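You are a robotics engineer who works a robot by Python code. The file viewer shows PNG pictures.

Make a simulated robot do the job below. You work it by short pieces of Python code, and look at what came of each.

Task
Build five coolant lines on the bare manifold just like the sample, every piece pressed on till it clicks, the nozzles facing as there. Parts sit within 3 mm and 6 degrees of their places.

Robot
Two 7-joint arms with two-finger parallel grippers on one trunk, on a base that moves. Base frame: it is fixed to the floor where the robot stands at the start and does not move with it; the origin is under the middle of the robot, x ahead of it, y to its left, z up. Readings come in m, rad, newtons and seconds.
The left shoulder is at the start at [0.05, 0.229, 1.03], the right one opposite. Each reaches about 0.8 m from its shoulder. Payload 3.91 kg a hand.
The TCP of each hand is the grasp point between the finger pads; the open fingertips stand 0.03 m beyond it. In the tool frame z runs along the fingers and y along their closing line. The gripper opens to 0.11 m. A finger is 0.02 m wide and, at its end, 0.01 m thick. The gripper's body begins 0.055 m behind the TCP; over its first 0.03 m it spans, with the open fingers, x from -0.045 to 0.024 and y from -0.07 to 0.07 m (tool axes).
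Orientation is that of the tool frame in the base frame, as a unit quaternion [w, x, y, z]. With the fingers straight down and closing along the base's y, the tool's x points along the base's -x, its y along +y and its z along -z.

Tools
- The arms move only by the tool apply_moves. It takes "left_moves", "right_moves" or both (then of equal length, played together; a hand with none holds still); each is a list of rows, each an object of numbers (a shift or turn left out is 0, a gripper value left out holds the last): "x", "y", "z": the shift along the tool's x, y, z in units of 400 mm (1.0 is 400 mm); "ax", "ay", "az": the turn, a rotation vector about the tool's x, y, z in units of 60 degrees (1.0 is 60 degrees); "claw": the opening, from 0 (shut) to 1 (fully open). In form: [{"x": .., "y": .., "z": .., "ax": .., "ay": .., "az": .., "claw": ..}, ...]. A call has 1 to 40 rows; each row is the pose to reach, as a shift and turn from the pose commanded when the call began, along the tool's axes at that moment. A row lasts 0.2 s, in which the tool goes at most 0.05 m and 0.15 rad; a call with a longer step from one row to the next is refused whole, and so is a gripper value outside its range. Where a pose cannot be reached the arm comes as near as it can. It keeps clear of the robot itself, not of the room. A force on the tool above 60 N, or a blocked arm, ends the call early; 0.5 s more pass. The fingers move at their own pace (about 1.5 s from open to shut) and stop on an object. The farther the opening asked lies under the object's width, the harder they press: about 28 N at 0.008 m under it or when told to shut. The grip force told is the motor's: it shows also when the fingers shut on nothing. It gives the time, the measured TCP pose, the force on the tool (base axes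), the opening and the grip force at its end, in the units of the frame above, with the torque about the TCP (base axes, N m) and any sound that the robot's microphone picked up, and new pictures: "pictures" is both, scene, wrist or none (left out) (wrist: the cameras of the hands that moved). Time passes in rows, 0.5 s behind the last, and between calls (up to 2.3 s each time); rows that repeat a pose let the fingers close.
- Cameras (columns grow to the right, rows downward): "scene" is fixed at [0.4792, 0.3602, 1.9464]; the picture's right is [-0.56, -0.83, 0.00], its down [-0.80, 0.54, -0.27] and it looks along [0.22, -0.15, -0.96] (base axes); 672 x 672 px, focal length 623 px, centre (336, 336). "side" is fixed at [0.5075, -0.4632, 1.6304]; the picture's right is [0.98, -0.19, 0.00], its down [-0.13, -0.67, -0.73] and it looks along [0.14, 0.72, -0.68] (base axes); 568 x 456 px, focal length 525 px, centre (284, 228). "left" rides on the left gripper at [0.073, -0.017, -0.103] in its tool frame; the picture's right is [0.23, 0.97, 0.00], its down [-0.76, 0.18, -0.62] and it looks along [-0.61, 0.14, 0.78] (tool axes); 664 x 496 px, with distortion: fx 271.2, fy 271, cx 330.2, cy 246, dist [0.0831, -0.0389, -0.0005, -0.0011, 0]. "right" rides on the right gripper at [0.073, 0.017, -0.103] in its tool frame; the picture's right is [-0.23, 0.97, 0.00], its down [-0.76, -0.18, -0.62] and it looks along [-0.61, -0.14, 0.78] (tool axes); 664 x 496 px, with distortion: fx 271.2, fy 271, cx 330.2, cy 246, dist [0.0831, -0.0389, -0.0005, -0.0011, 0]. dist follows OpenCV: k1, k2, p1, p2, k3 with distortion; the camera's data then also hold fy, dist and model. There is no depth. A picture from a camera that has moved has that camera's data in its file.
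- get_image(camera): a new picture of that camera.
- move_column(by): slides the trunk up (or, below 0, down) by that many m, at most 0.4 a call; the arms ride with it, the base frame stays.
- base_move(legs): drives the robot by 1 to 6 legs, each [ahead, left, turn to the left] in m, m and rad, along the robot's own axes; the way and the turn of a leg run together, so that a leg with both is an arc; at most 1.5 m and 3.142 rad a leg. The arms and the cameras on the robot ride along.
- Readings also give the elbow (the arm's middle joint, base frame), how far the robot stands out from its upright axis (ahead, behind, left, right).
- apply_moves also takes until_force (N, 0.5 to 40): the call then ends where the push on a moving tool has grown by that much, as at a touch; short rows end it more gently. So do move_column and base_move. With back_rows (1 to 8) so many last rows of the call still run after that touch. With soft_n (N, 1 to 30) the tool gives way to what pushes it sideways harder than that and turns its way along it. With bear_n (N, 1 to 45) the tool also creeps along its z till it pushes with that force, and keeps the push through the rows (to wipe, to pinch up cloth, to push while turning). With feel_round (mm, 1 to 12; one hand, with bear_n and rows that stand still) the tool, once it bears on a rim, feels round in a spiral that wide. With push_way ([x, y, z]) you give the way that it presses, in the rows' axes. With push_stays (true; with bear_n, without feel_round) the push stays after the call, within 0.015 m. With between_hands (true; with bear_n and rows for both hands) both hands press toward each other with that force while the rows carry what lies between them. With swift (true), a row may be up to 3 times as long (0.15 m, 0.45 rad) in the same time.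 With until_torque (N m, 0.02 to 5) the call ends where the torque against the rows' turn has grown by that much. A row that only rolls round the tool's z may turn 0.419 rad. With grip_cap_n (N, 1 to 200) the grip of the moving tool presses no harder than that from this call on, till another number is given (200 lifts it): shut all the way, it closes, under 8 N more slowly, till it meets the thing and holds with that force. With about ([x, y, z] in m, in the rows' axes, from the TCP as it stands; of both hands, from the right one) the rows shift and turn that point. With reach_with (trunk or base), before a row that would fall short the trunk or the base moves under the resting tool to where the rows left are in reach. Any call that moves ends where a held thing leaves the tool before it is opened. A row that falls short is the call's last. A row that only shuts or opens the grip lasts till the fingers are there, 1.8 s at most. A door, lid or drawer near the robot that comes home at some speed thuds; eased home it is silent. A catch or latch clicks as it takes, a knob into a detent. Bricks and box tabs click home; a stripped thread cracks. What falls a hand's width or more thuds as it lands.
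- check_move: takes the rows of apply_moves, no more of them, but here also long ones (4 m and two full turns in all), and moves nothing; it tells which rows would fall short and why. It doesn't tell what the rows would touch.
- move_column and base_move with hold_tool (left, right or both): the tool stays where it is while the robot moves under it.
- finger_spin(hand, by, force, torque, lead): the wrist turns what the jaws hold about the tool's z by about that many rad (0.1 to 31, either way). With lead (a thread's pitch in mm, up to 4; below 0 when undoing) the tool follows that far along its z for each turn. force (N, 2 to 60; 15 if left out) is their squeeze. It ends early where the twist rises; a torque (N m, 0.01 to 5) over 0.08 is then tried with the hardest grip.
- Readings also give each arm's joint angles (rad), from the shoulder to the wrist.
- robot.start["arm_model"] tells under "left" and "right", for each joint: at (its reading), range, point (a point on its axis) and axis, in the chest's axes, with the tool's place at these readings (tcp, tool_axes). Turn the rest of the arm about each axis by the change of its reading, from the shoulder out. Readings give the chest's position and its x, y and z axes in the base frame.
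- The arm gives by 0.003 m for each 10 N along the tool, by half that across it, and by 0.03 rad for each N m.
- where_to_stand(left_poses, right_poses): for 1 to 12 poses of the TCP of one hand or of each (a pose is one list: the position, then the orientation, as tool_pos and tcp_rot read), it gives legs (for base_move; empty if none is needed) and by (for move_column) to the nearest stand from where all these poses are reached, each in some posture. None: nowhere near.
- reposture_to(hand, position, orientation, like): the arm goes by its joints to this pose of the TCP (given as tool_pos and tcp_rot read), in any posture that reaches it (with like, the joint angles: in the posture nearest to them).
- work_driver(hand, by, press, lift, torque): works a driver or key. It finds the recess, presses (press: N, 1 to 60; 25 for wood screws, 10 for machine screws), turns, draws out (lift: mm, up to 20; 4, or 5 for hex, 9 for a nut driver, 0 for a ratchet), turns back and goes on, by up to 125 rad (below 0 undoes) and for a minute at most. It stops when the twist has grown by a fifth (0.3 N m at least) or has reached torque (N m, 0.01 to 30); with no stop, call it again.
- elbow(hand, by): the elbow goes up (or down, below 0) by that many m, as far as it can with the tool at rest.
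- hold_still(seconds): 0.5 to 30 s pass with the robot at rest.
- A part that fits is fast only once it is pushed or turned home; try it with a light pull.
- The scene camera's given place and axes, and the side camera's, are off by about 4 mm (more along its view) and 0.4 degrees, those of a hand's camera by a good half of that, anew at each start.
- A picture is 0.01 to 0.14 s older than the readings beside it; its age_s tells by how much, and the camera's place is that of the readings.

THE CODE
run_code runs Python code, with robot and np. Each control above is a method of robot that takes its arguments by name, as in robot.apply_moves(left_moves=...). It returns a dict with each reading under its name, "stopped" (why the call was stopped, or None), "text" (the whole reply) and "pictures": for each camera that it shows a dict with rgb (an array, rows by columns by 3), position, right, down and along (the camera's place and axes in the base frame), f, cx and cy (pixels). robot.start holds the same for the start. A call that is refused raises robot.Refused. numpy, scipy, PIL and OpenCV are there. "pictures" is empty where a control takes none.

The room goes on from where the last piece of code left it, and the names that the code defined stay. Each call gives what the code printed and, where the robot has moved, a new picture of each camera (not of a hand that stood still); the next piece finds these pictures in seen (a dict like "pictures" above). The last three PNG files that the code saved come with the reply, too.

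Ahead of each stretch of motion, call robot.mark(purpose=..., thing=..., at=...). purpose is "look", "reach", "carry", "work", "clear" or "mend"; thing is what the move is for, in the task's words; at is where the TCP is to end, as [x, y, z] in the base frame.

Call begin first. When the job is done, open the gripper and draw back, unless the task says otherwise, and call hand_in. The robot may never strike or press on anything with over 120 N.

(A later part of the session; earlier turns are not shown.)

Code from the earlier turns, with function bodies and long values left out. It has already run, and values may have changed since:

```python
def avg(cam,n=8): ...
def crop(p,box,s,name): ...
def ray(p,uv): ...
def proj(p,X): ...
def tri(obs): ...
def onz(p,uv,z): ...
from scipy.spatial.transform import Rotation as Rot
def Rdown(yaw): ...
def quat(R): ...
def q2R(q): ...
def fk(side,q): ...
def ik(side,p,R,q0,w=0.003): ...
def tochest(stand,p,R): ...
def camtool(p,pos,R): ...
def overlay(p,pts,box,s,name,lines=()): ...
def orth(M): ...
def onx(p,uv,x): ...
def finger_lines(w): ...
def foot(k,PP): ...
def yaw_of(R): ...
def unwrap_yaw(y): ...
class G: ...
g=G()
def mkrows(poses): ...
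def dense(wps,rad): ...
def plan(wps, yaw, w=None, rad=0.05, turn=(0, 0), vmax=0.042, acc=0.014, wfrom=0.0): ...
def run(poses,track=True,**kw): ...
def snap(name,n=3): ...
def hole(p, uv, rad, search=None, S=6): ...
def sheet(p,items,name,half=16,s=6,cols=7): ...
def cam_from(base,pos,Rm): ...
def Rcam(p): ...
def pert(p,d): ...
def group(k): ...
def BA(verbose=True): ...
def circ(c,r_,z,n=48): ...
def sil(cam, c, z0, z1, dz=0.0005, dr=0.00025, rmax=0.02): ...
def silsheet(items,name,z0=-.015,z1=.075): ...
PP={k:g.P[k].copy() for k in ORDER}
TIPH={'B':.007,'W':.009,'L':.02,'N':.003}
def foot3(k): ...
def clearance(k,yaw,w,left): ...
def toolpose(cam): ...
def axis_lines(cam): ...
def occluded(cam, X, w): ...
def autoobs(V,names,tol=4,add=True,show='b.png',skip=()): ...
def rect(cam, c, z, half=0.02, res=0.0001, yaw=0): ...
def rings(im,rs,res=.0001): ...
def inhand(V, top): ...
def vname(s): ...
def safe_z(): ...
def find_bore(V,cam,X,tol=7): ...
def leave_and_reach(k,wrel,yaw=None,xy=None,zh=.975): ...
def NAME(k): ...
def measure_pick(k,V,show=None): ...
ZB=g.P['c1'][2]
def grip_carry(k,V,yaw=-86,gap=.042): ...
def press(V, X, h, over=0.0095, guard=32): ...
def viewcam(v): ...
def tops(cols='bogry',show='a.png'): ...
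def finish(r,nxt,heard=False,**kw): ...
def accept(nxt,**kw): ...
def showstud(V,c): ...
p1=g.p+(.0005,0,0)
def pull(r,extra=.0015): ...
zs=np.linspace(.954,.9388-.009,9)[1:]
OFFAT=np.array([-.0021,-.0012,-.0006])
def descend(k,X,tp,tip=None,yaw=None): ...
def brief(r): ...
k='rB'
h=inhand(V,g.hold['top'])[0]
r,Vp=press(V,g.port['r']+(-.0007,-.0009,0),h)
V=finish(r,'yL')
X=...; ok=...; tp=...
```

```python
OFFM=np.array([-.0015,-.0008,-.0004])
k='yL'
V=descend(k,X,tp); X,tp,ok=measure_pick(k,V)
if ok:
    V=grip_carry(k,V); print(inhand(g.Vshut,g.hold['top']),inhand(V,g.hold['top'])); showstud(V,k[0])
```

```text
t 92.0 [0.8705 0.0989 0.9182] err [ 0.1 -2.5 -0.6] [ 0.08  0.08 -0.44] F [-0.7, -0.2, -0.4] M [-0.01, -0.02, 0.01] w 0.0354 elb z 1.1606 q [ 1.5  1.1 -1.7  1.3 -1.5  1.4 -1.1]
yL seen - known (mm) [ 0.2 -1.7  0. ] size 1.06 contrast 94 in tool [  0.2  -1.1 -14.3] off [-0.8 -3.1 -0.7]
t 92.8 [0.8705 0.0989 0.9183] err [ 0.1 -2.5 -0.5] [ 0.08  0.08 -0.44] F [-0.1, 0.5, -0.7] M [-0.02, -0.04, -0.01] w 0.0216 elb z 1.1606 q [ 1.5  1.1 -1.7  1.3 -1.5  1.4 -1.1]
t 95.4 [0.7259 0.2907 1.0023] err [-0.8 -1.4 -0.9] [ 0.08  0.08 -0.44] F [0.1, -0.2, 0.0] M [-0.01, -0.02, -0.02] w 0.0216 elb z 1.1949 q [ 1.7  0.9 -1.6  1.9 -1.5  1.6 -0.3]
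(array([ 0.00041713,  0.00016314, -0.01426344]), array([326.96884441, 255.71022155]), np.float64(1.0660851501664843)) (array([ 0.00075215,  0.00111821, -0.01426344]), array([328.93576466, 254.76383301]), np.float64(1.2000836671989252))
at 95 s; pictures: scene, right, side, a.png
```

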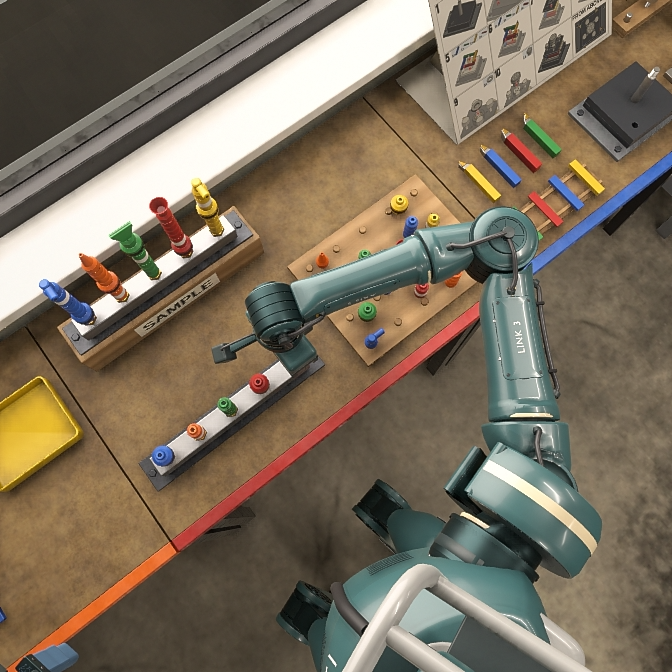

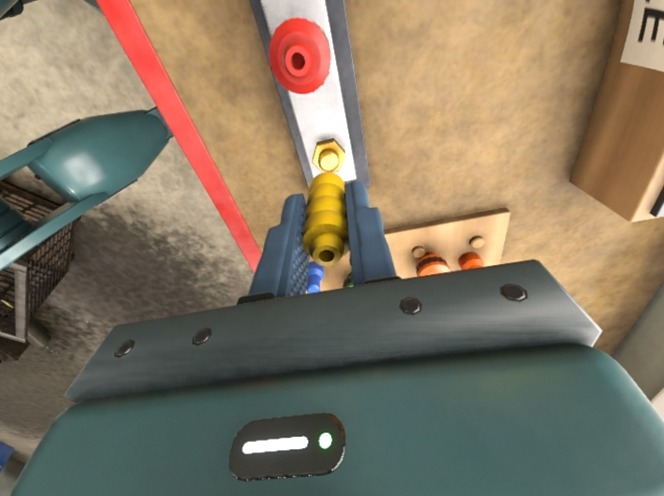

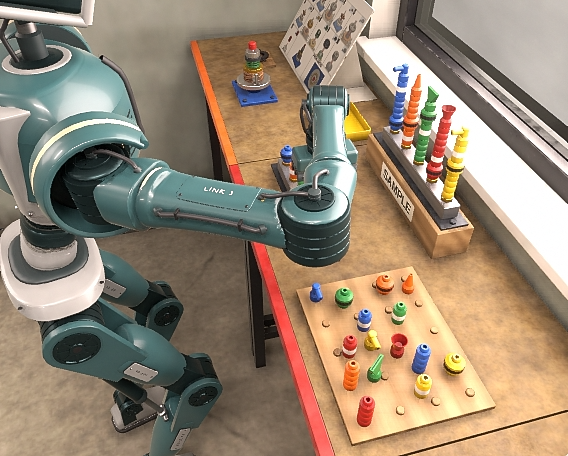

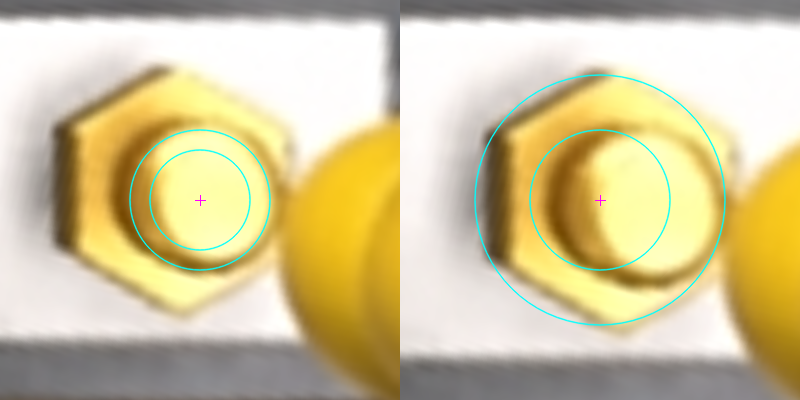

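```python
h=inhand(g.Vshut,g.hold['top'])[0]
r,Vp=press(V,g.port['y']+(-.0002,-.0014,0),h,over=.009); print(inhand(Vp,g.hold['top']))
V=finish(r,'bL')
if V is not None:
    X,tp,ok=measure_pick('bL',V,'a.png'); tops(show='b.png')
```

```text
to go [ -0.4  -0.9 -41.9] off [-1.4 -1.7 -0.5]
t 99.0 [0.7255 0.2904 0.9515] err [-0.9 -0.7  8.1] [ 0.08 -0.08 -0.35] F [-2.2, -4.5, 20.4] M [-0.12, 0.15, 0.04] w 0.0216 elb z 1.1771 q [ 1.6  0.9 -1.7  1.9 -1.6  1.4 -0.3]
  >> heard: snap
depth 9.3 8.8 lateral [ 0.5 -0.3]
(array([ 0.00072135,  0.00135481, -0.01426344]), array([329.48435853, 254.72345981]), np.float64(1.2219688015854708))
t 100.1 [0.7256 0.2904 0.9515] err [-0.8 -0.7 -3.3] [ 0.08  0.08 -0.35] F [0.1, 1.8, -6.1] M [0.02, -0.09, -0.01] w 0.0216 elb z 1.1797 q [ 1.6  0.9 -1.7  1.9 -1.6  1.5 -0.3]
rise 0.0 pull -6.1
t 101.1 [0.7258 0.2905 0.9518] err [-0.6 -0.6 -3. ] [ 0.16  0.01 -0.35] F [-0.2, 0.0, 0.1] M [-0.02, 0.0, -0.02] w 0.0352 elb z 1.1763 q [ 1.6  0.9 -1.7  1.9 -1.6  1.5 -0.3]
t 104.1 [ 0.8175 -0.0295  0.9739] err [-1.3 -2.2 -1.1] [ 0.09 -0.07 -0.02] F [-0.1, 0.7, -0.6] M [0.0, 0.01, 0.01] w 0.0352 elb z 1.1807 q [ 1.6  1.4 -1.7  1.4 -1.6  1.5 -1.4]
bL seen - known (mm) [-0.2 -0.4  0. ] size 1.05 contrast 144 in tool [ 0.8  0.1 41.8] off [-2.2 -2.6 -0.8]
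b [708.5 546.1 944.7] vs expected [0.3 0.9 1.5] 0.6
o [712.4 482.6 948.8] vs expected [-0.1  0.8  0.6] 0.3
g [716.  418.4 965.7] vs expected [-0.7  0.2 -0.4] 0.9
r [720.8 354.9 944.2] vs expected [-0.2  0.2  1. ] 0.2
y [725.4 291.  966.3] vs expected [ 0.2 -0.2  0.2] 0.2
at 104 s; pictures: scene, right, side, a.png, b.png
```

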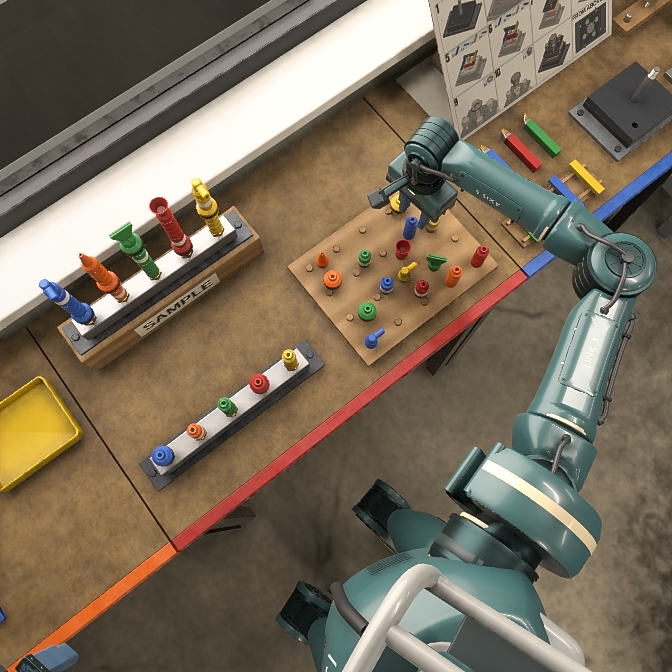

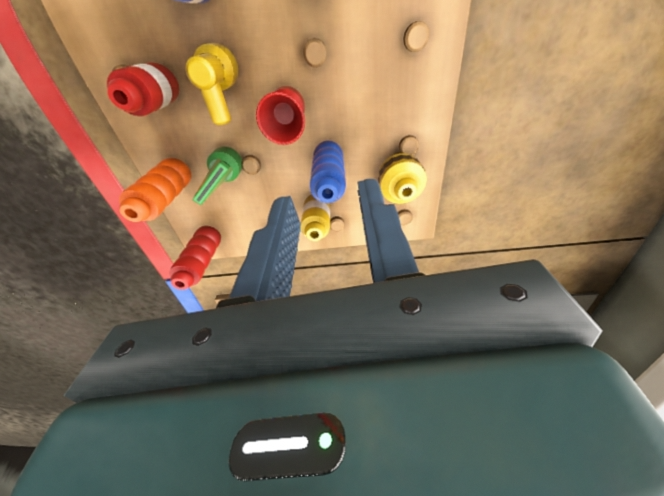

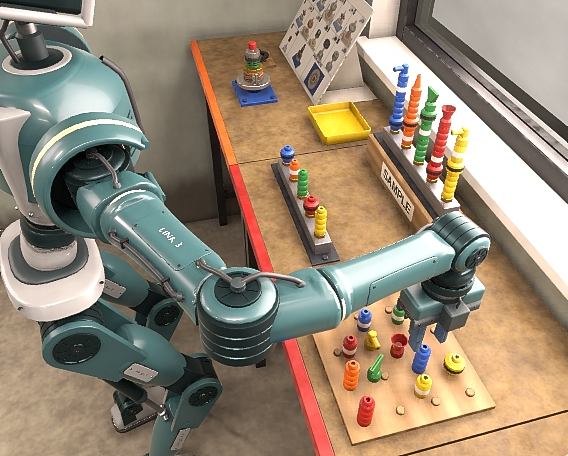

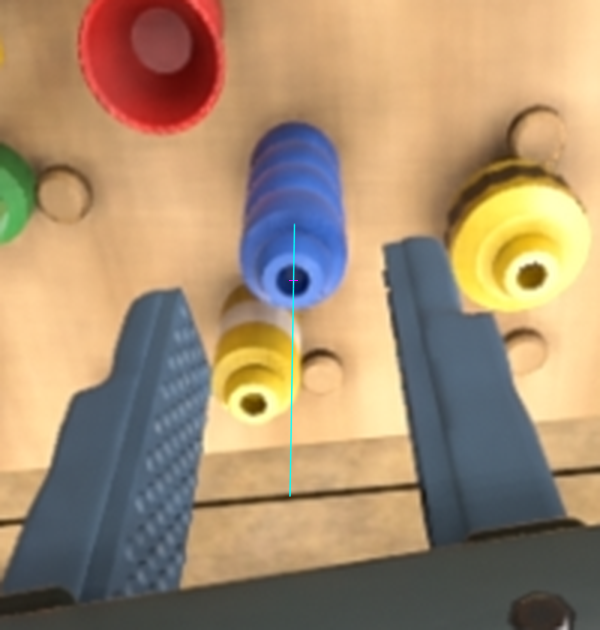

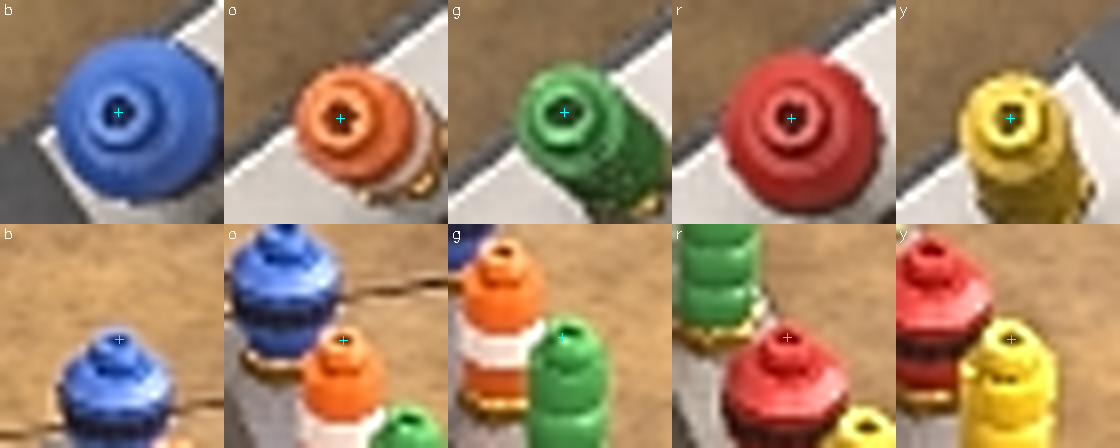

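```python
def pull(r,extra=.0011):
    k=g.hold['k']; z0=r['right_tool_pos'][2]; up=r['right_wrist_force'][2]/2050+extra
    robot.mark(purpose="work",thing="light pull on the "+NAME(k),at=(np.array(r['right_tool_pos'])+(0,0,.002)).round(4).tolist())
    p0=g.p.copy()
    r2=run([(p0+(0,0,d),g.R,None) for d in(up*.5,up*.85,up,up,up)])
    if r2['right_wrist_force'][2]>-1.5 and 'heard' not in r2['text'] and r2['right_tool_pos'][2]-z0<.0015:
        r2=run([(g.p+(0,0,min(.0012,(r2['right_wrist_force'][2]+3.5)/3800)),g.R,None)]*3)
    print('rise',round((r2['right_tool_pos'][2]-z0)*1000,1),'pull',r2['right_wrist_force'][2]); return r2
def measure_place(V,show='a.png'):
    k=g.hold['k']; c=k[0]; cam=viewcam(V); X0=np.r_[g.port[c][:2],g.height[c]]
    X,uv,rr,con=find_bore(V,cam,X0,6)
    print('ball seen - known',((X-X0)*1000).round(1),'size',round(rr,2),'contrast',int(con))
    ok=np.linalg.norm(X-X0)<.003 and abs(rr-1.05)<.13 and con>25
    h=None
    if k[1]!='N':
        a=inhand(g.Vshut,g.hold['top']); b=inhand(V,g.hold['top']); print('in hand',(a[0]*1000).round(2),round(a[2],2),(b[0]*1000).round(2),round(b[2],2))
        h=b[0] if abs(b[2]-1.05)<.06 else a[0]
        ok=ok and np.linalg.norm(a[0]-b[0])<.0016
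    if show: overlay(cam,[X],(260,120,400,290),5,show,axis_lines(cam))
    return X,h,ok
k='bL'; X,tp,ok=measure_pick(k,V)
V=descend(k,X,tp); X,tp,ok=measure_pick(k,V)
if ok:
    V=grip_carry(k,V); X,h,ok=measure_place(V); print(ok)
```

```text
bL seen - known (mm) [-0.2 -0.4  0. ] size 1.05 contrast 144 in tool [ 0.8  0.1 41.8] off [-2.2 -2.6 -0.8]
t 105.5 [ 0.8164 -0.031   0.9184] err [-2.3 -3.2 -0.4] [-0.07 -0.09 -0.02] F [-0.3, 0.1, 0.1] M [0.02, 0.01, 0.05] w 0.0352 elb z 1.1708 q [ 1.5  1.4 -1.7  1.4 -1.5  1.4 -1.4]
bL seen - known (mm) [-0.4 -0.2  0. ] size 1.04 contrast 60 in tool [  1.6   0.6 -14.5] off [-2.7 -2.9 -0.9]
t 106.2 [ 0.8164 -0.031   0.9184] err [-2.3 -3.2 -0.4] [-0.07 -0.09 -0.02] F [0.7, 0.3, 0.4] M [0.0, -0.03, 0.04] w 0.0211 elb z 1.1708 q [ 1.5  1.4 -1.7  1.4 -1.5  1.4 -1.4]
t 110.7 [0.7084 0.5455 1.0353] err [-1.4 -0.5 -0. ] [-0.23 -0.25 -0.03] F [-0.6, 0.0, 0.0] M [0.0, -0.01, 0.0] w 0.0211 elb z 1.2164 q [ 1.7  0.1 -1.6  1.3 -1.4  1.6 -0.2]
ball seen - known [-1.4  0.1  0. ] size 1.04 contrast 165
in hand [  1.49   0.58 -14.47] 0.98 [  1.49   0.07 -14.47] 1.05
True
at 111 s; pictures: scene, right, side, a.png
```

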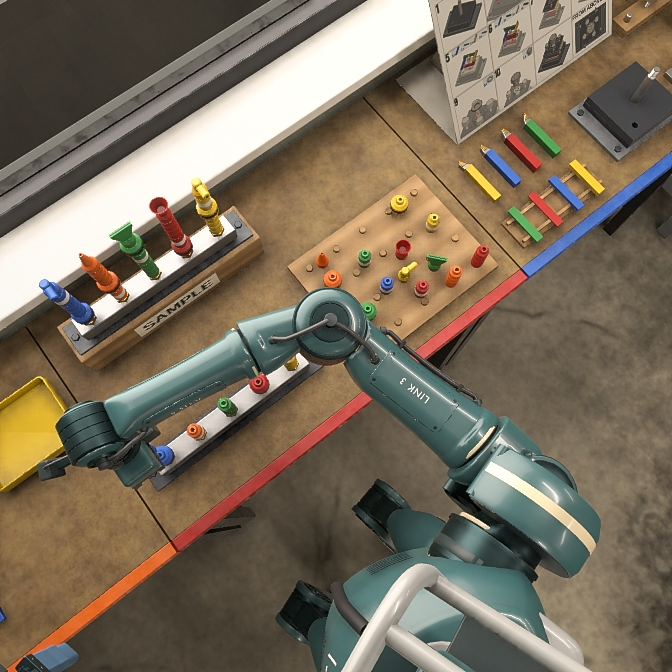

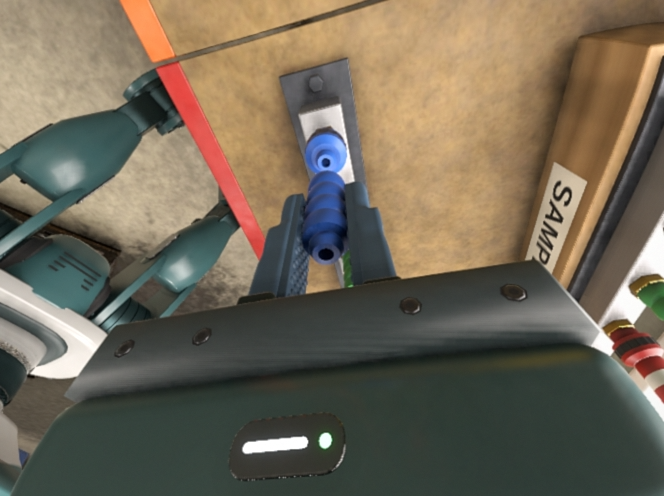

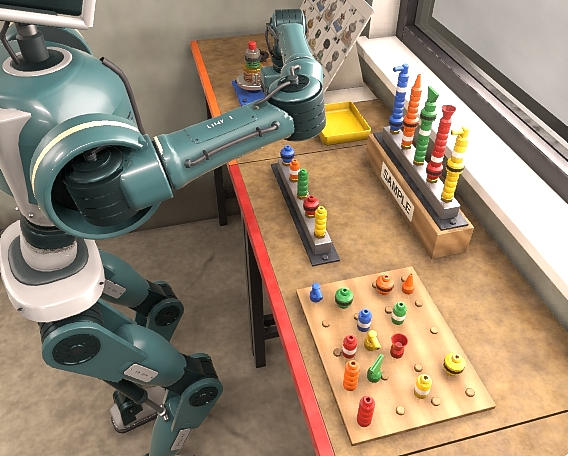

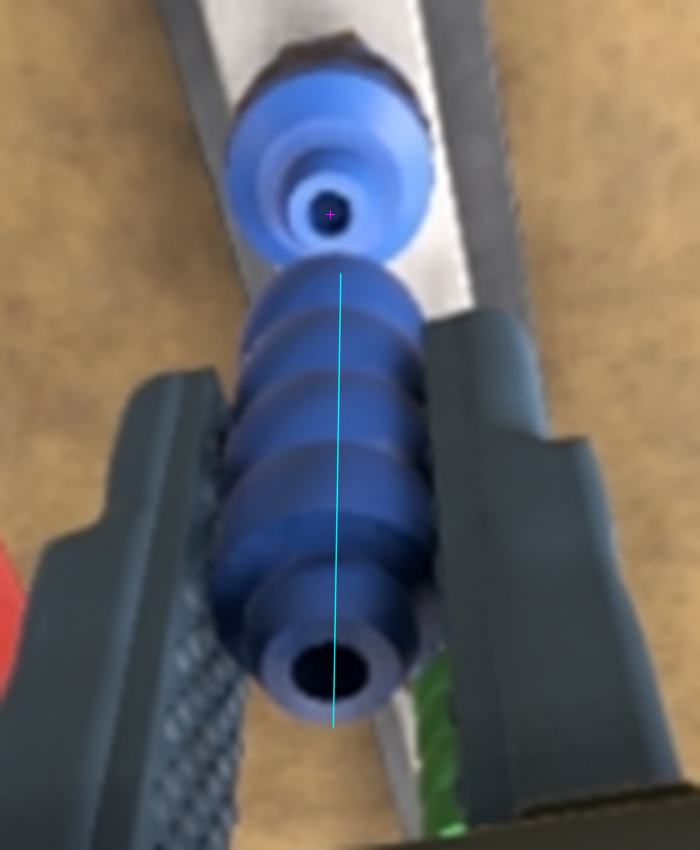

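```python
OFFAT=np.array([-.0020,-.0020,-.0006]); OFFB=np.array([-.0020,-.0022,0])
r,Vp=press(V,X,h,over=.009); print(inhand(Vp,g.hold['top']))
V=finish(r,'oB')
if V is not None: X,tp,ok=measure_pick('oB',V,'a.png')
```

```text
to go [ -1.6  -1.9 -42.3] off [-1.4 -0.2 -0.1]
t 114.2 [0.7074 0.5427 0.9825] err [-0.8 -1.4  7.5] [ 0.17 -0.32 -0.03] F [2.2, 0.3, 18.5] M [-0.13, 0.15, 0.07] w 0.0211 elb z 1.1848 q [ 1.6  0.1 -1.7  1.3 -1.5  1.5 -0.1]
  >> heard: snap
depth 10.4 10.8 lateral [ 0.7 -0.7]
(array([ 1.53419914e-03,  9.97508453e-05, -1.44684725e-02]), array([326.21907051, 254.13121795]), np.float64(1.055428022930666))
t 115.3 [0.7075 0.5428 0.9826] err [-0.7 -1.3 -2.6] [ 0.17 -0.16  0.13] F [1.7, 2.3, -1.9] M [0.11, -0.01, 0.04] w 0.0211 elb z 1.1917 q [ 1.6  0.1 -1.7  1.3 -1.5  1.5 -0.1]
rise 0.1 pull -1.9
t 115.9 [0.7078 0.5419 0.9826] err [-0.4 -2.2 -2.6] [ 0.17 -0.16  0.13] F [0.7, 0.4, 0.0] M [0.01, -0.03, -0.01] w 0.0353 elb z 1.1921 q [ 1.6  0.1 -1.7  1.3 -1.5  1.5 -0.1]
t 119.4 [0.8173 0.1467 0.9744] err [-0.1  0.4 -0.6] [0.11 0.02 0.07] F [0.1, 0.2, 0.4] M [0.0, 0.0, 0.03] w 0.0454 elb z 1.1863 q [ 1.6  1.2 -1.7  1.6 -1.5  1.5  0.4]
oB seen - known (mm) [0.6 0.2 0. ] size 1.06 contrast 111 in tool [-1.4  1.8 65.5] off [-0.8  0.1  0. ]
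at 119 s; pictures: scene, right, side, a.png
```

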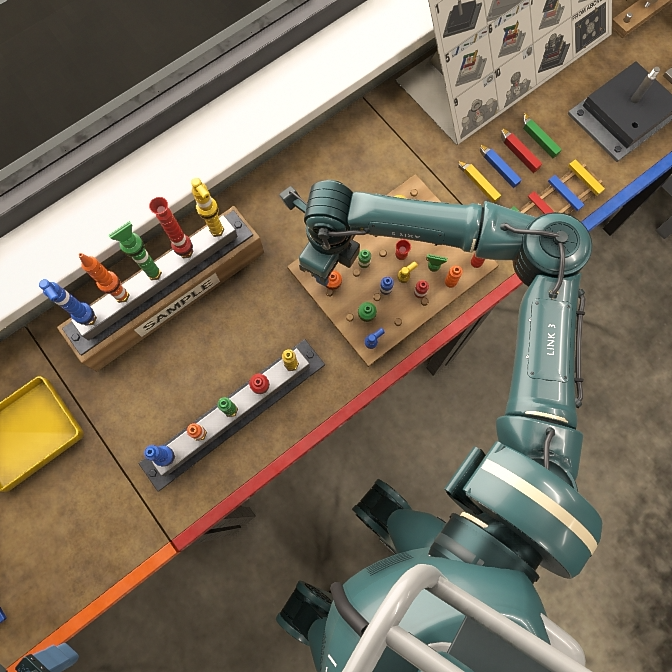

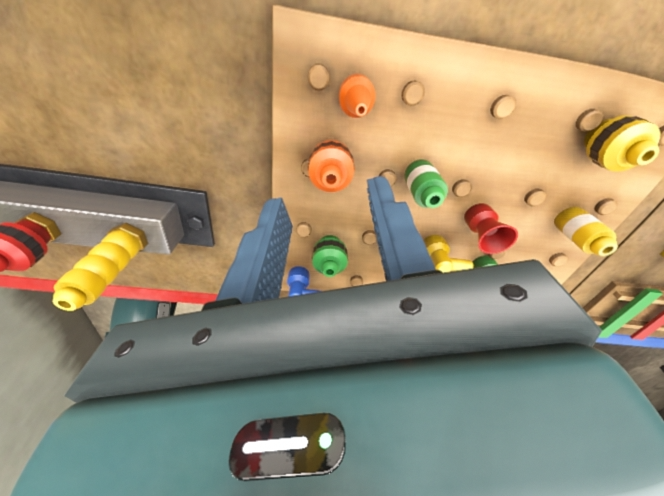

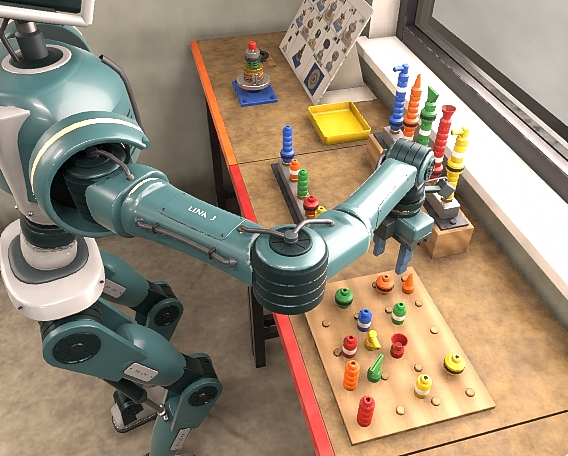

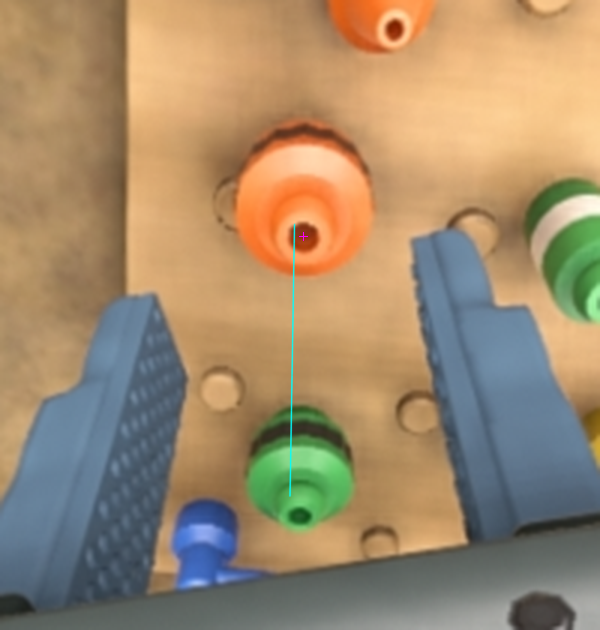

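```python
SD=.0095; g.height['b']-=.0006
def descend(k,X,tp,tip=None,yaw=None):
    tip=TIPH[k[1]] if tip is None else tip
    off=.65*(tp-g.p)+.35*np.array([-.002,-.001,-.0006]); off[2]=-.0006
    grasp=np.r_[X[:2],ZB+tip+.03]; t=grasp-off
    robot.mark(purpose="reach",thing=NAME(k),at=grasp.round(4).tolist())
    run(plan([t],unwrap_yaw(yaw_of(g.R)) if yaw is None else yaw,turn=(0,0),acc=.012)); return snap(vname(k+'_at'))
OFFB=np.array([-.0016,-.0014,0])
def fetch(k,V):
    X,tp,ok=measure_pick(k,V)
    if not ok: print('CHECK PICK'); return V,None,None,False
    V=descend(k,X,tp); X,tp,ok=measure_pick(k,V)
    if not ok: print('CHECK AT'); return V,None,None,False
    V=grip_carry(k,V); X,h,ok=measure_place(V); print('ok',ok); return V,X,h,ok
V,X,h,ok=fetch('oB',V)
```

```text
oB seen - known (mm) [0.6 0.2 0. ] size 1.06 contrast 111 in tool [-1.4  1.8 65.5] off [-0.8  0.1  0. ]
t 120.9 [0.8157 0.1438 0.9056] err [-1.6 -0.8 -1.4] [0.11 0.02 0.18] F [0.7, -0.3, 0.9] M [0.03, -0.01, 0.03] w 0.0454 elb z 1.1665 q [ 1.5  1.1 -1.8  1.6 -1.6  1.3  0.3]
oB seen - known (mm) [-0.4 -0.5  0. ] size 1.06 contrast 107 in tool [-0.4  0.2 -3.4] off [-2.  -0.6 -0.9]
t 121.8 [0.8157 0.1438 0.9055] err [-1.6 -0.8 -1.5] [ 0.14 -0.09 -0.04] F [0.6, 0.2, 0.3] M [0.02, 0.01, 0.01] w 0.0302 elb z 1.1665 q [ 1.5  1.1 -1.8  1.6 -1.6  1.3  0.4]
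t 125.2 [0.7132 0.4806 1.028 ] err [-0.8 -1.9 -0.4] [ 0.09 -0.24 -0.27] F [-0.4, -0.2, -0.2] M [-0.03, -0.01, 0.0] w 0.0302 elb z 1.2141 q [ 1.7  0.3 -1.6  1.5 -1.5  1.6 -0.1]
ball seen - known [-0.3 -0.6  0. ] size 1.05 contrast 135
in hand [-0.66  0.05 -3.43] 1.05 [-0.66  0.13 -3.43] 1.03
ok True
at 125 s; pictures: scene, right, side, a.png
```

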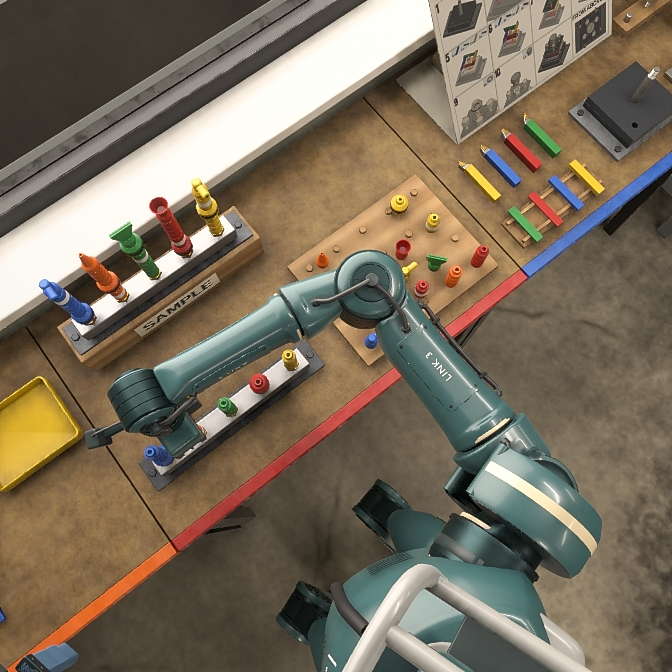

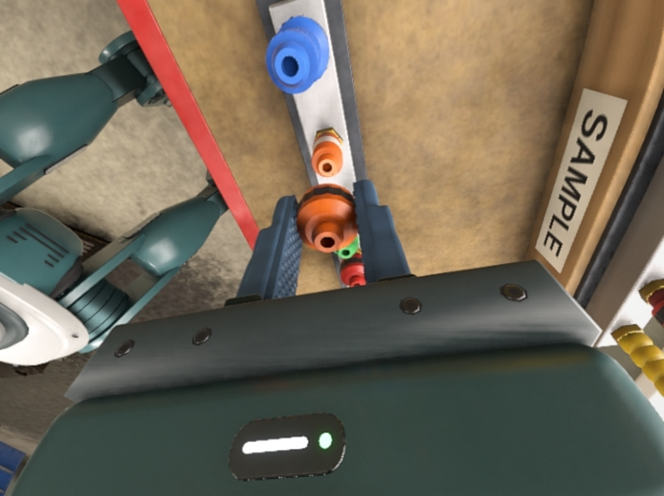

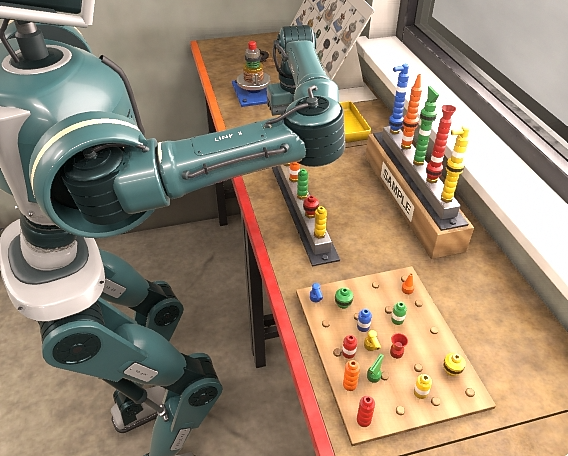

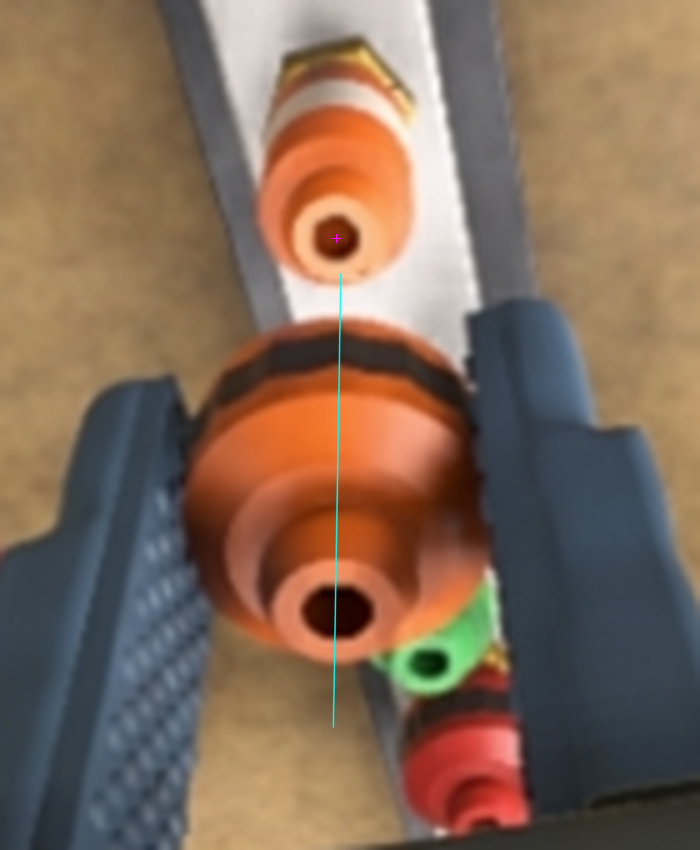

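```python
def place_and_next(V,X,h,nxt):
    r,Vp=press(V,X,h,over=.009)
    if g.hold['k'][1]!='N': print('in hand after',(inhand(Vp,g.hold['top'])[0]*1000).round(2))
    n0=len(g.log); Vn=finish(r,nxt)
    if Vn is None: return None,None,None,False
    if any('heard' in l[2]['text'] or l[2]['stopped'] for l in g.log[n0:]): print('SOUND OR STOP'); return Vn,None,None,False
    return fetch(nxt,Vn)
V,X,h,ok=place_and_next(V,X,h,'gW')
```

```text
to go [ -0.7   1.4 -42.1] off [-1.4 -2.2 -0.3]
t 128.8 [0.7118 0.483  0.9762] err [-1.6 -1.   8.4] [ 0.09 -0.24 -0.27] F [-2.5, -1.3, 18.1] M [-0.17, 0.16, 0.01] w 0.0302 elb z 1.1858 q [ 1.6  0.3 -1.7  1.5 -1.5  1.5 -0.1]
  >> heard: snap
depth 9.8 9.6 lateral [0.1 0.1]
in hand after [-0.68  0.13 -3.43]
t 129.9 [0.712  0.4832 0.9763] err [-1.4 -0.8 -1.5] [-0.08 -0.08 -0.19] F [-1.5, -1.6, -2.9] M [-0.06, 0.08, 0.03] w 0.0302 elb z 1.1892 q [ 1.6  0.3 -1.7  1.5 -1.5  1.5 -0.1]
rise 0.1 pull -2.9
t 130.5 [0.7135 0.4842 0.9771] err [ 0.1  0.2 -0.7] [-0.08 -0.08 -0.19] F [-0.4, 0.2, -0.3] M [0.0, 0.01, -0.02] w 0.0453 elb z 1.1892 q [ 1.6  0.3 -1.7  1.5 -1.5  1.5 -0.1]
t 133.9 [0.8149 0.0723 0.9744] err [-3.9 -1.9 -0.6] [ 0.25  0.07 -0.27] F [-0.7, 0.4, -0.6] M [-0.03, 0.03, 0.0] w 0.0355 elb z 1.1807 q [ 1.6  1.3 -1.7  1.6 -1.6  1.5 -0.9]
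gW seen - known (mm) [-0.   0.1  0. ] size 1.07 contrast 147 in tool [ 1.   1.6 60.1] off [-3.2 -2.4 -0.5]
t 135.2 [0.8188 0.0736 0.9066] err [-1.2 -1.2 -1.2] [ 0.25  0.07 -0.27] F [-0.7, -0.1, 0.3] M [0.0, -0.04, 0.01] w 0.0355 elb z 1.1632 q [ 1.5  1.3 -1.7  1.5 -1.6  1.3 -0.9]
gW seen - known (mm) [-0.4 -0.3  0. ] size 1.06 contrast 74 in tool [-1.2 -1.7 -7.8] off [-1.4 -1.2 -1.1]
t 136.0 [0.8187 0.0736 0.9067] err [-1.3 -1.2 -1.1] [ 0.32 -0.01 -0.27] F [0.1, -1.4, 0.0] M [0.0, -0.02, 0.03] w 0.0216 elb z 1.1632 q [ 1.5  1.3 -1.7  1.5 -1.6  1.3 -0.9]
t 139.3 [0.7182 0.4189 1.048 ] err [-0.1 -0.1  1. ] [-0.08 -0.08 -0.27] F [0.4, 0.7, 1.1] M [0.01, 0.05, -0.02] w 0.0216 elb z 1.2234 q [ 1.7  0.5 -1.6  1.7 -1.4  1.6 -0.1]
ball seen - known [-1.1  0.1  0. ] size 1.03 contrast 167
in hand [-1.08  0.26 -7.77] 1.05 [-1.23  0.11 -7.77] 1.04
ok True
at 139 s; pictures: scene, right, side, a.png
```

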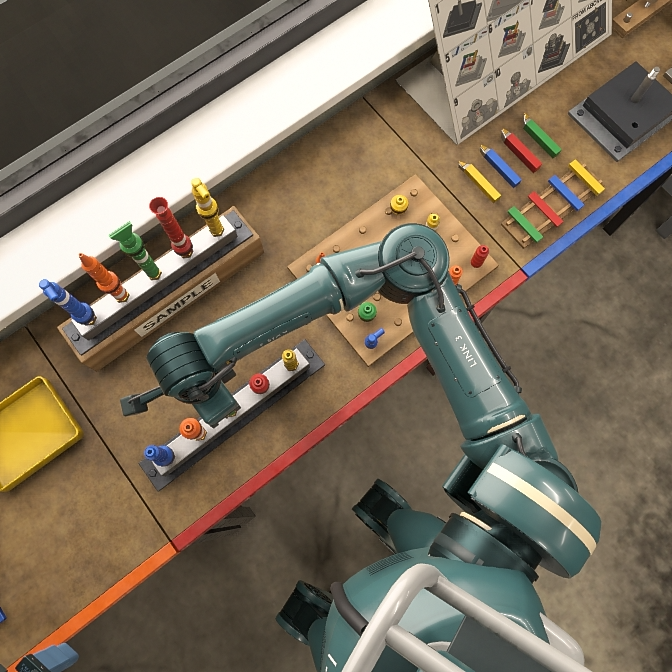

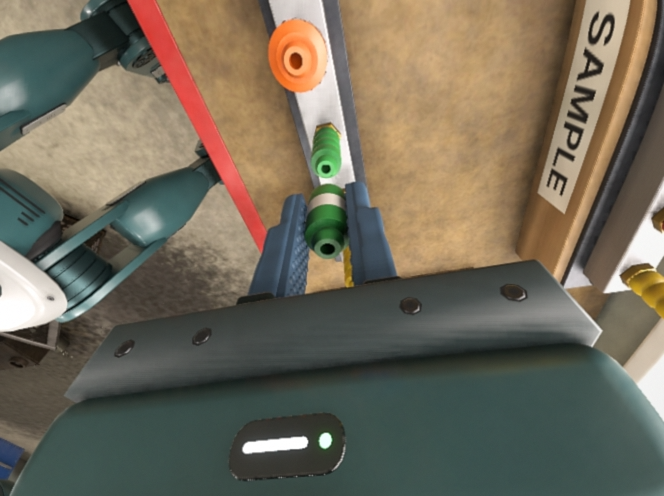

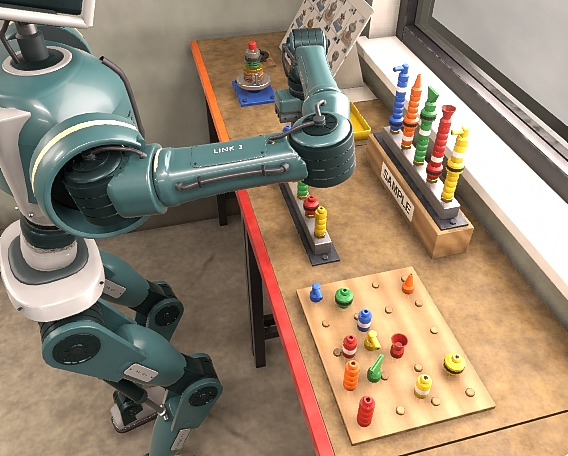

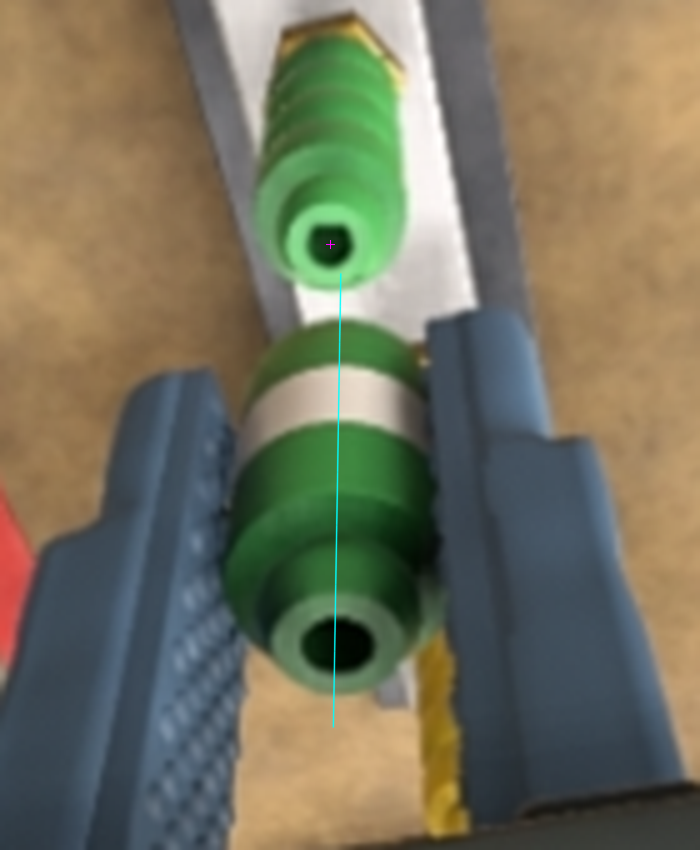

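```python
V,X,h,ok=place_and_next(V,X,h,'rW')
```

```text
to go [ -1.8   0.7 -42.7] off [-1.  -0.2  0.3]
t 142.8 [0.7152 0.419  0.9941] err [-1.2 -0.7  8.3] [ 0.1  -0.4  -0.35] F [0.3, -0.5, 16.9] M [-0.06, 0.07, -0.02] w 0.0216 elb z 1.2012 q [ 1.7  0.5 -1.7  1.7 -1.5  1.5 -0.1]
  >> heard: snap, pop
depth 10.5 10.1 lateral [-0.3 -0.6]
in hand after [-1.22  0.12 -7.77]
t 143.9 [0.7152 0.4189 0.9942] err [-1.2 -0.8 -0.9] [ 0.1  -0.4  -0.35] F [1.7, 2.4, 0.2] M [0.13, -0.11, 0.04] w 0.0216 elb z 1.2006 q [ 1.7  0.5 -1.7  1.7 -1.5  1.5 -0.1]
t 144.6 [0.7154 0.419  0.9942] err [-1.  -0.7 -1.9] [ 0.01 -0.32 -0.35] F [0.4, 0.9, 0.3] M [0.11, -0.06, -0.04] w 0.0216 elb z 1.1991 q [ 1.7  0.5 -1.7  1.7 -1.5  1.5 -0.1]
rise 0.1 pull 0.3
PULL UNCLEAR
at 145 s; pictures: scene, right, side
```

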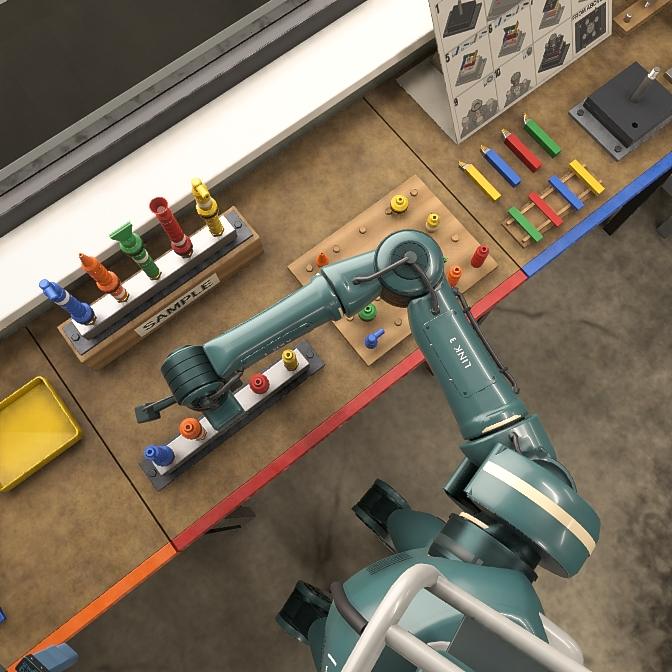

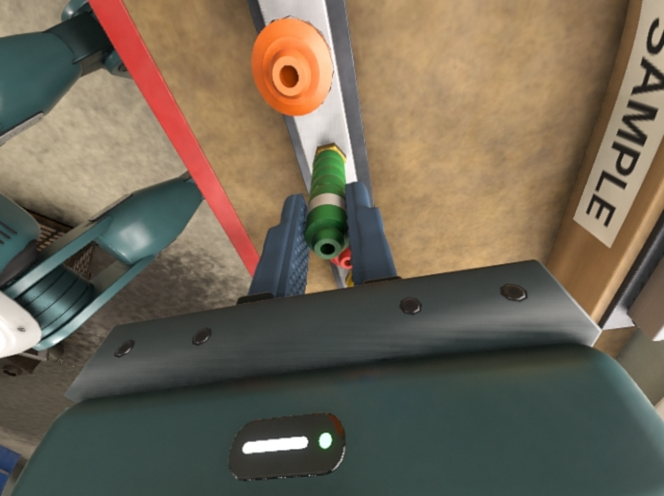

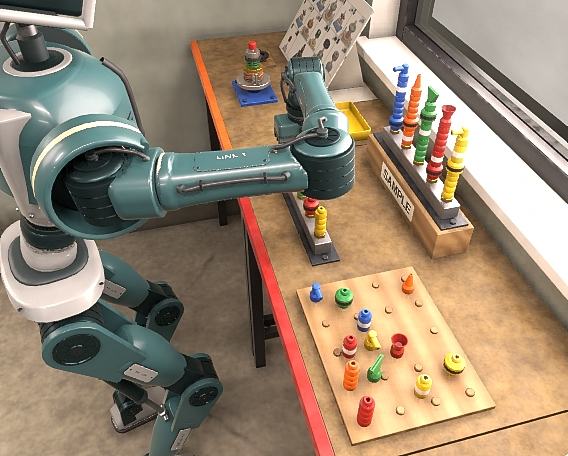

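```python
robot.mark(purpose="mend",thing="lift the freed green pieces clear",at=[.7155,.419,1.010])
Va=snap(vname('gW_pressed_b'),1); z0=g.last['right_tool_pos'][2]; p1=g.p.copy()
r=run([(p1+(0,0,d),g.R,None) for d in(.0007,.0013,.0013,.0013)]); print('rise',r['right_tool_pos'][2]-z0)
if r['right_wrist_force'][2]>-2:
    r=run([(g.p+(0,0,d),g.R,None) for d in np.r_[.0006,.0012,.002,.003,np.arange(.005,.0151,.0025)]],until_force=5); print('rise',r['right_tool_pos'][2]-z0)
Vb=snap(vname('gW_clear'))
a=np.concatenate([Va['rgb'][120:275,285:375],Vb['rgb'][120:275,285:375]],1); crop(a,(0,0,180,155),7,'a.png')
```

```text
t 145.5 [0.7168 0.4196 0.9973] err [ 0.4 -0.1 -0.1] [-0.07 -0.41 -0.27] F [1.2, 0.4, -1.1] M [0.1, -0.11, 0.01] w 0.0216 elb z 1.2041 q [ 1.7  0.5 -1.7  1.7 -1.5  1.5 -0.1]
rise 0.0030999999999999917
t 147.7 [0.7165 0.4183 1.0095] err [ 0.1 -1.4 -2.9] [-0.08 -0.08 -0.27] F [-0.4, 0.0, -0.3] M [0.03, -0.01, 0.01] w 0.0216 elb z 1.2065 q [ 1.7  0.5 -1.6  1.7 -1.5  1.5 -0.1]
rise 0.015300000000000091
at 148 s; pictures: scene, right, side, a.png
```

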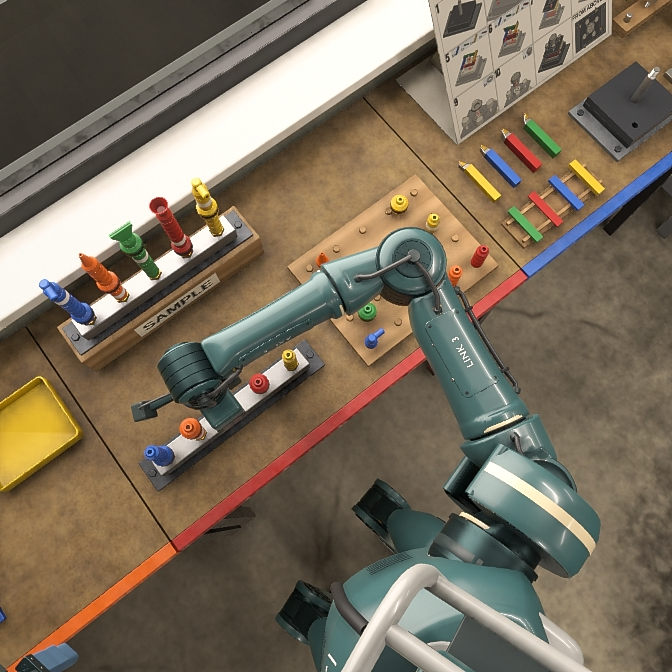

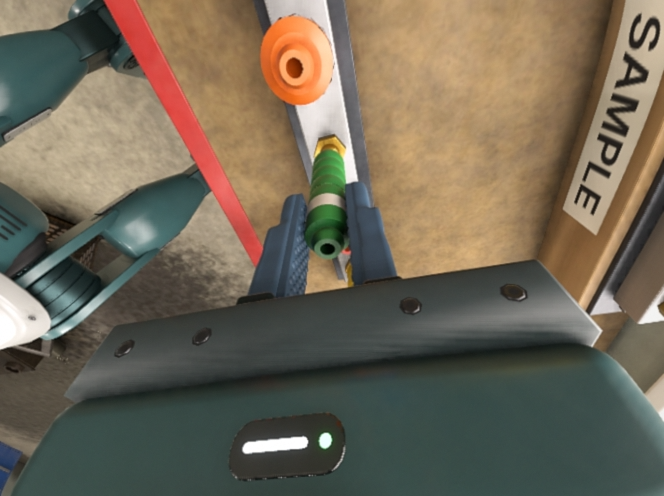

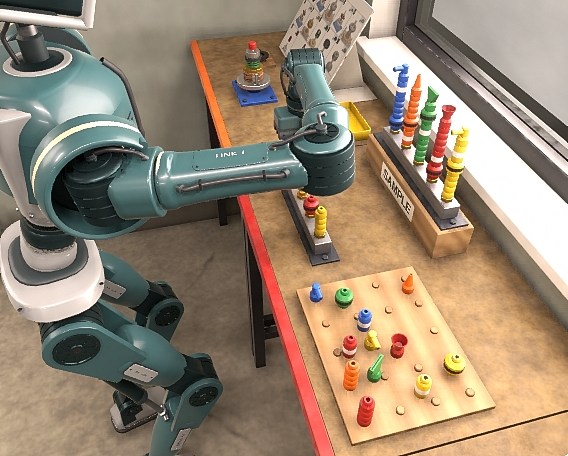

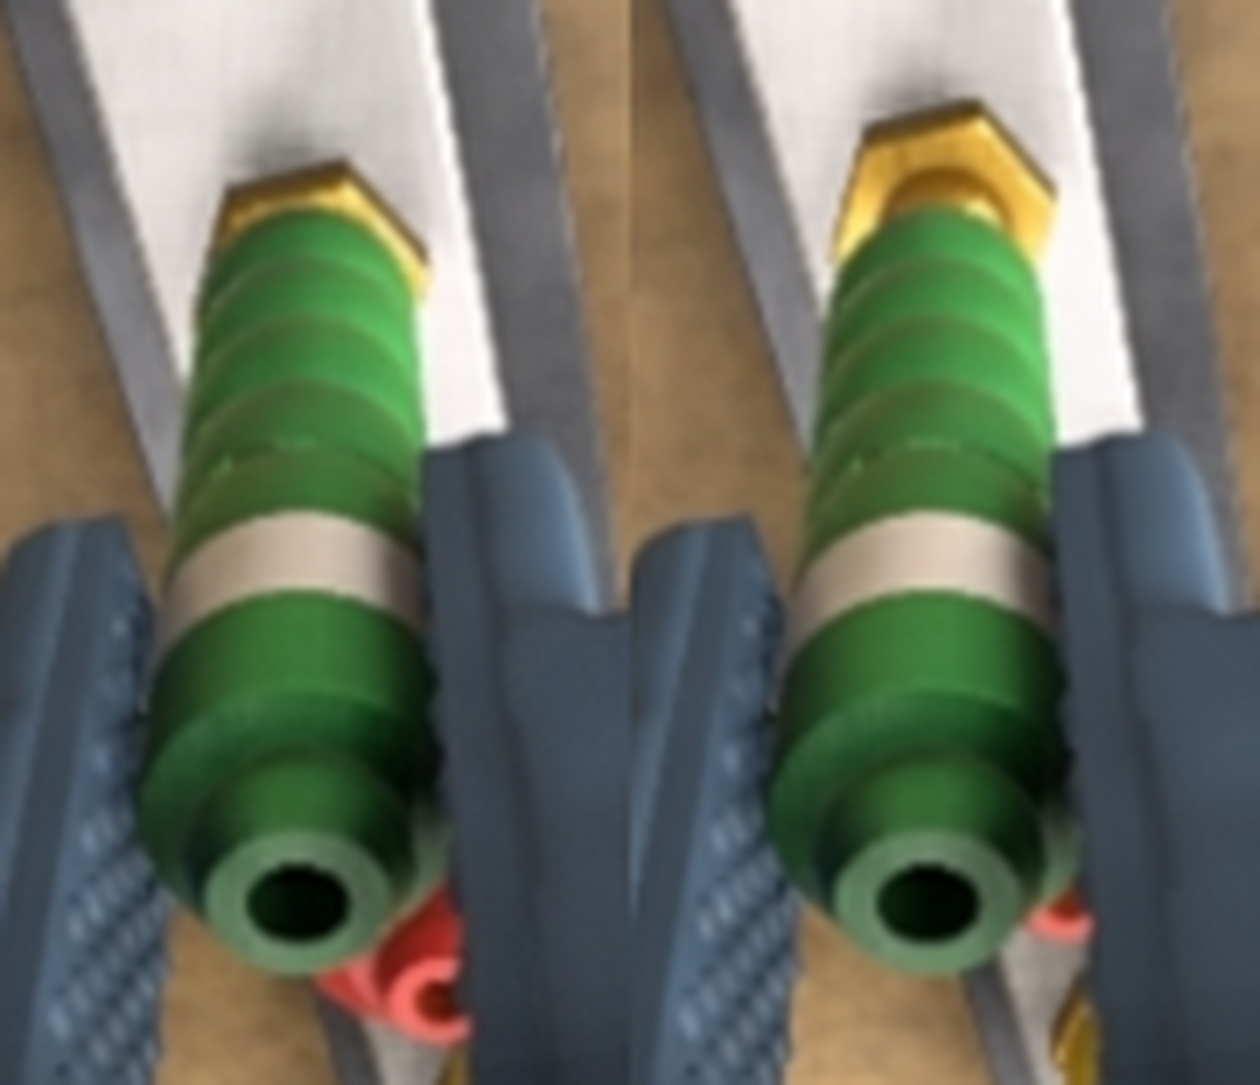

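```python
robot.mark(purpose="mend",thing="press the green pieces home on their stud again",at=[.7152,.419,.9941])
zs=np.linspace(g.p[2],.9964,7)[1:]
r=run([(np.r_[p1[:2],z],g.R,None) for z in list(zs)+[zs[-1]]*2],until_force=20); Vc=snap(vname('gW_pressed_c'))
a=np.concatenate([Va['rgb'][120:275,285:375],Vc['rgb'][120:275,285:375]],1); crop(a,(0,0,180,155),7,'a.png')
```

```text
t 149.5 [0.7159 0.4194 0.9964] err [-0.5 -0.3  0. ] [-0.08 -0.08 -0.27] F [0.1, -0.3, -0.1] M [0.01, -0.03, 0.05] w 0.0216 elb z 1.1979 q [ 1.7  0.5 -1.7  1.7 -1.5  1.5 -0.1]
at 150 s; pictures: scene, right, side, a.png
```

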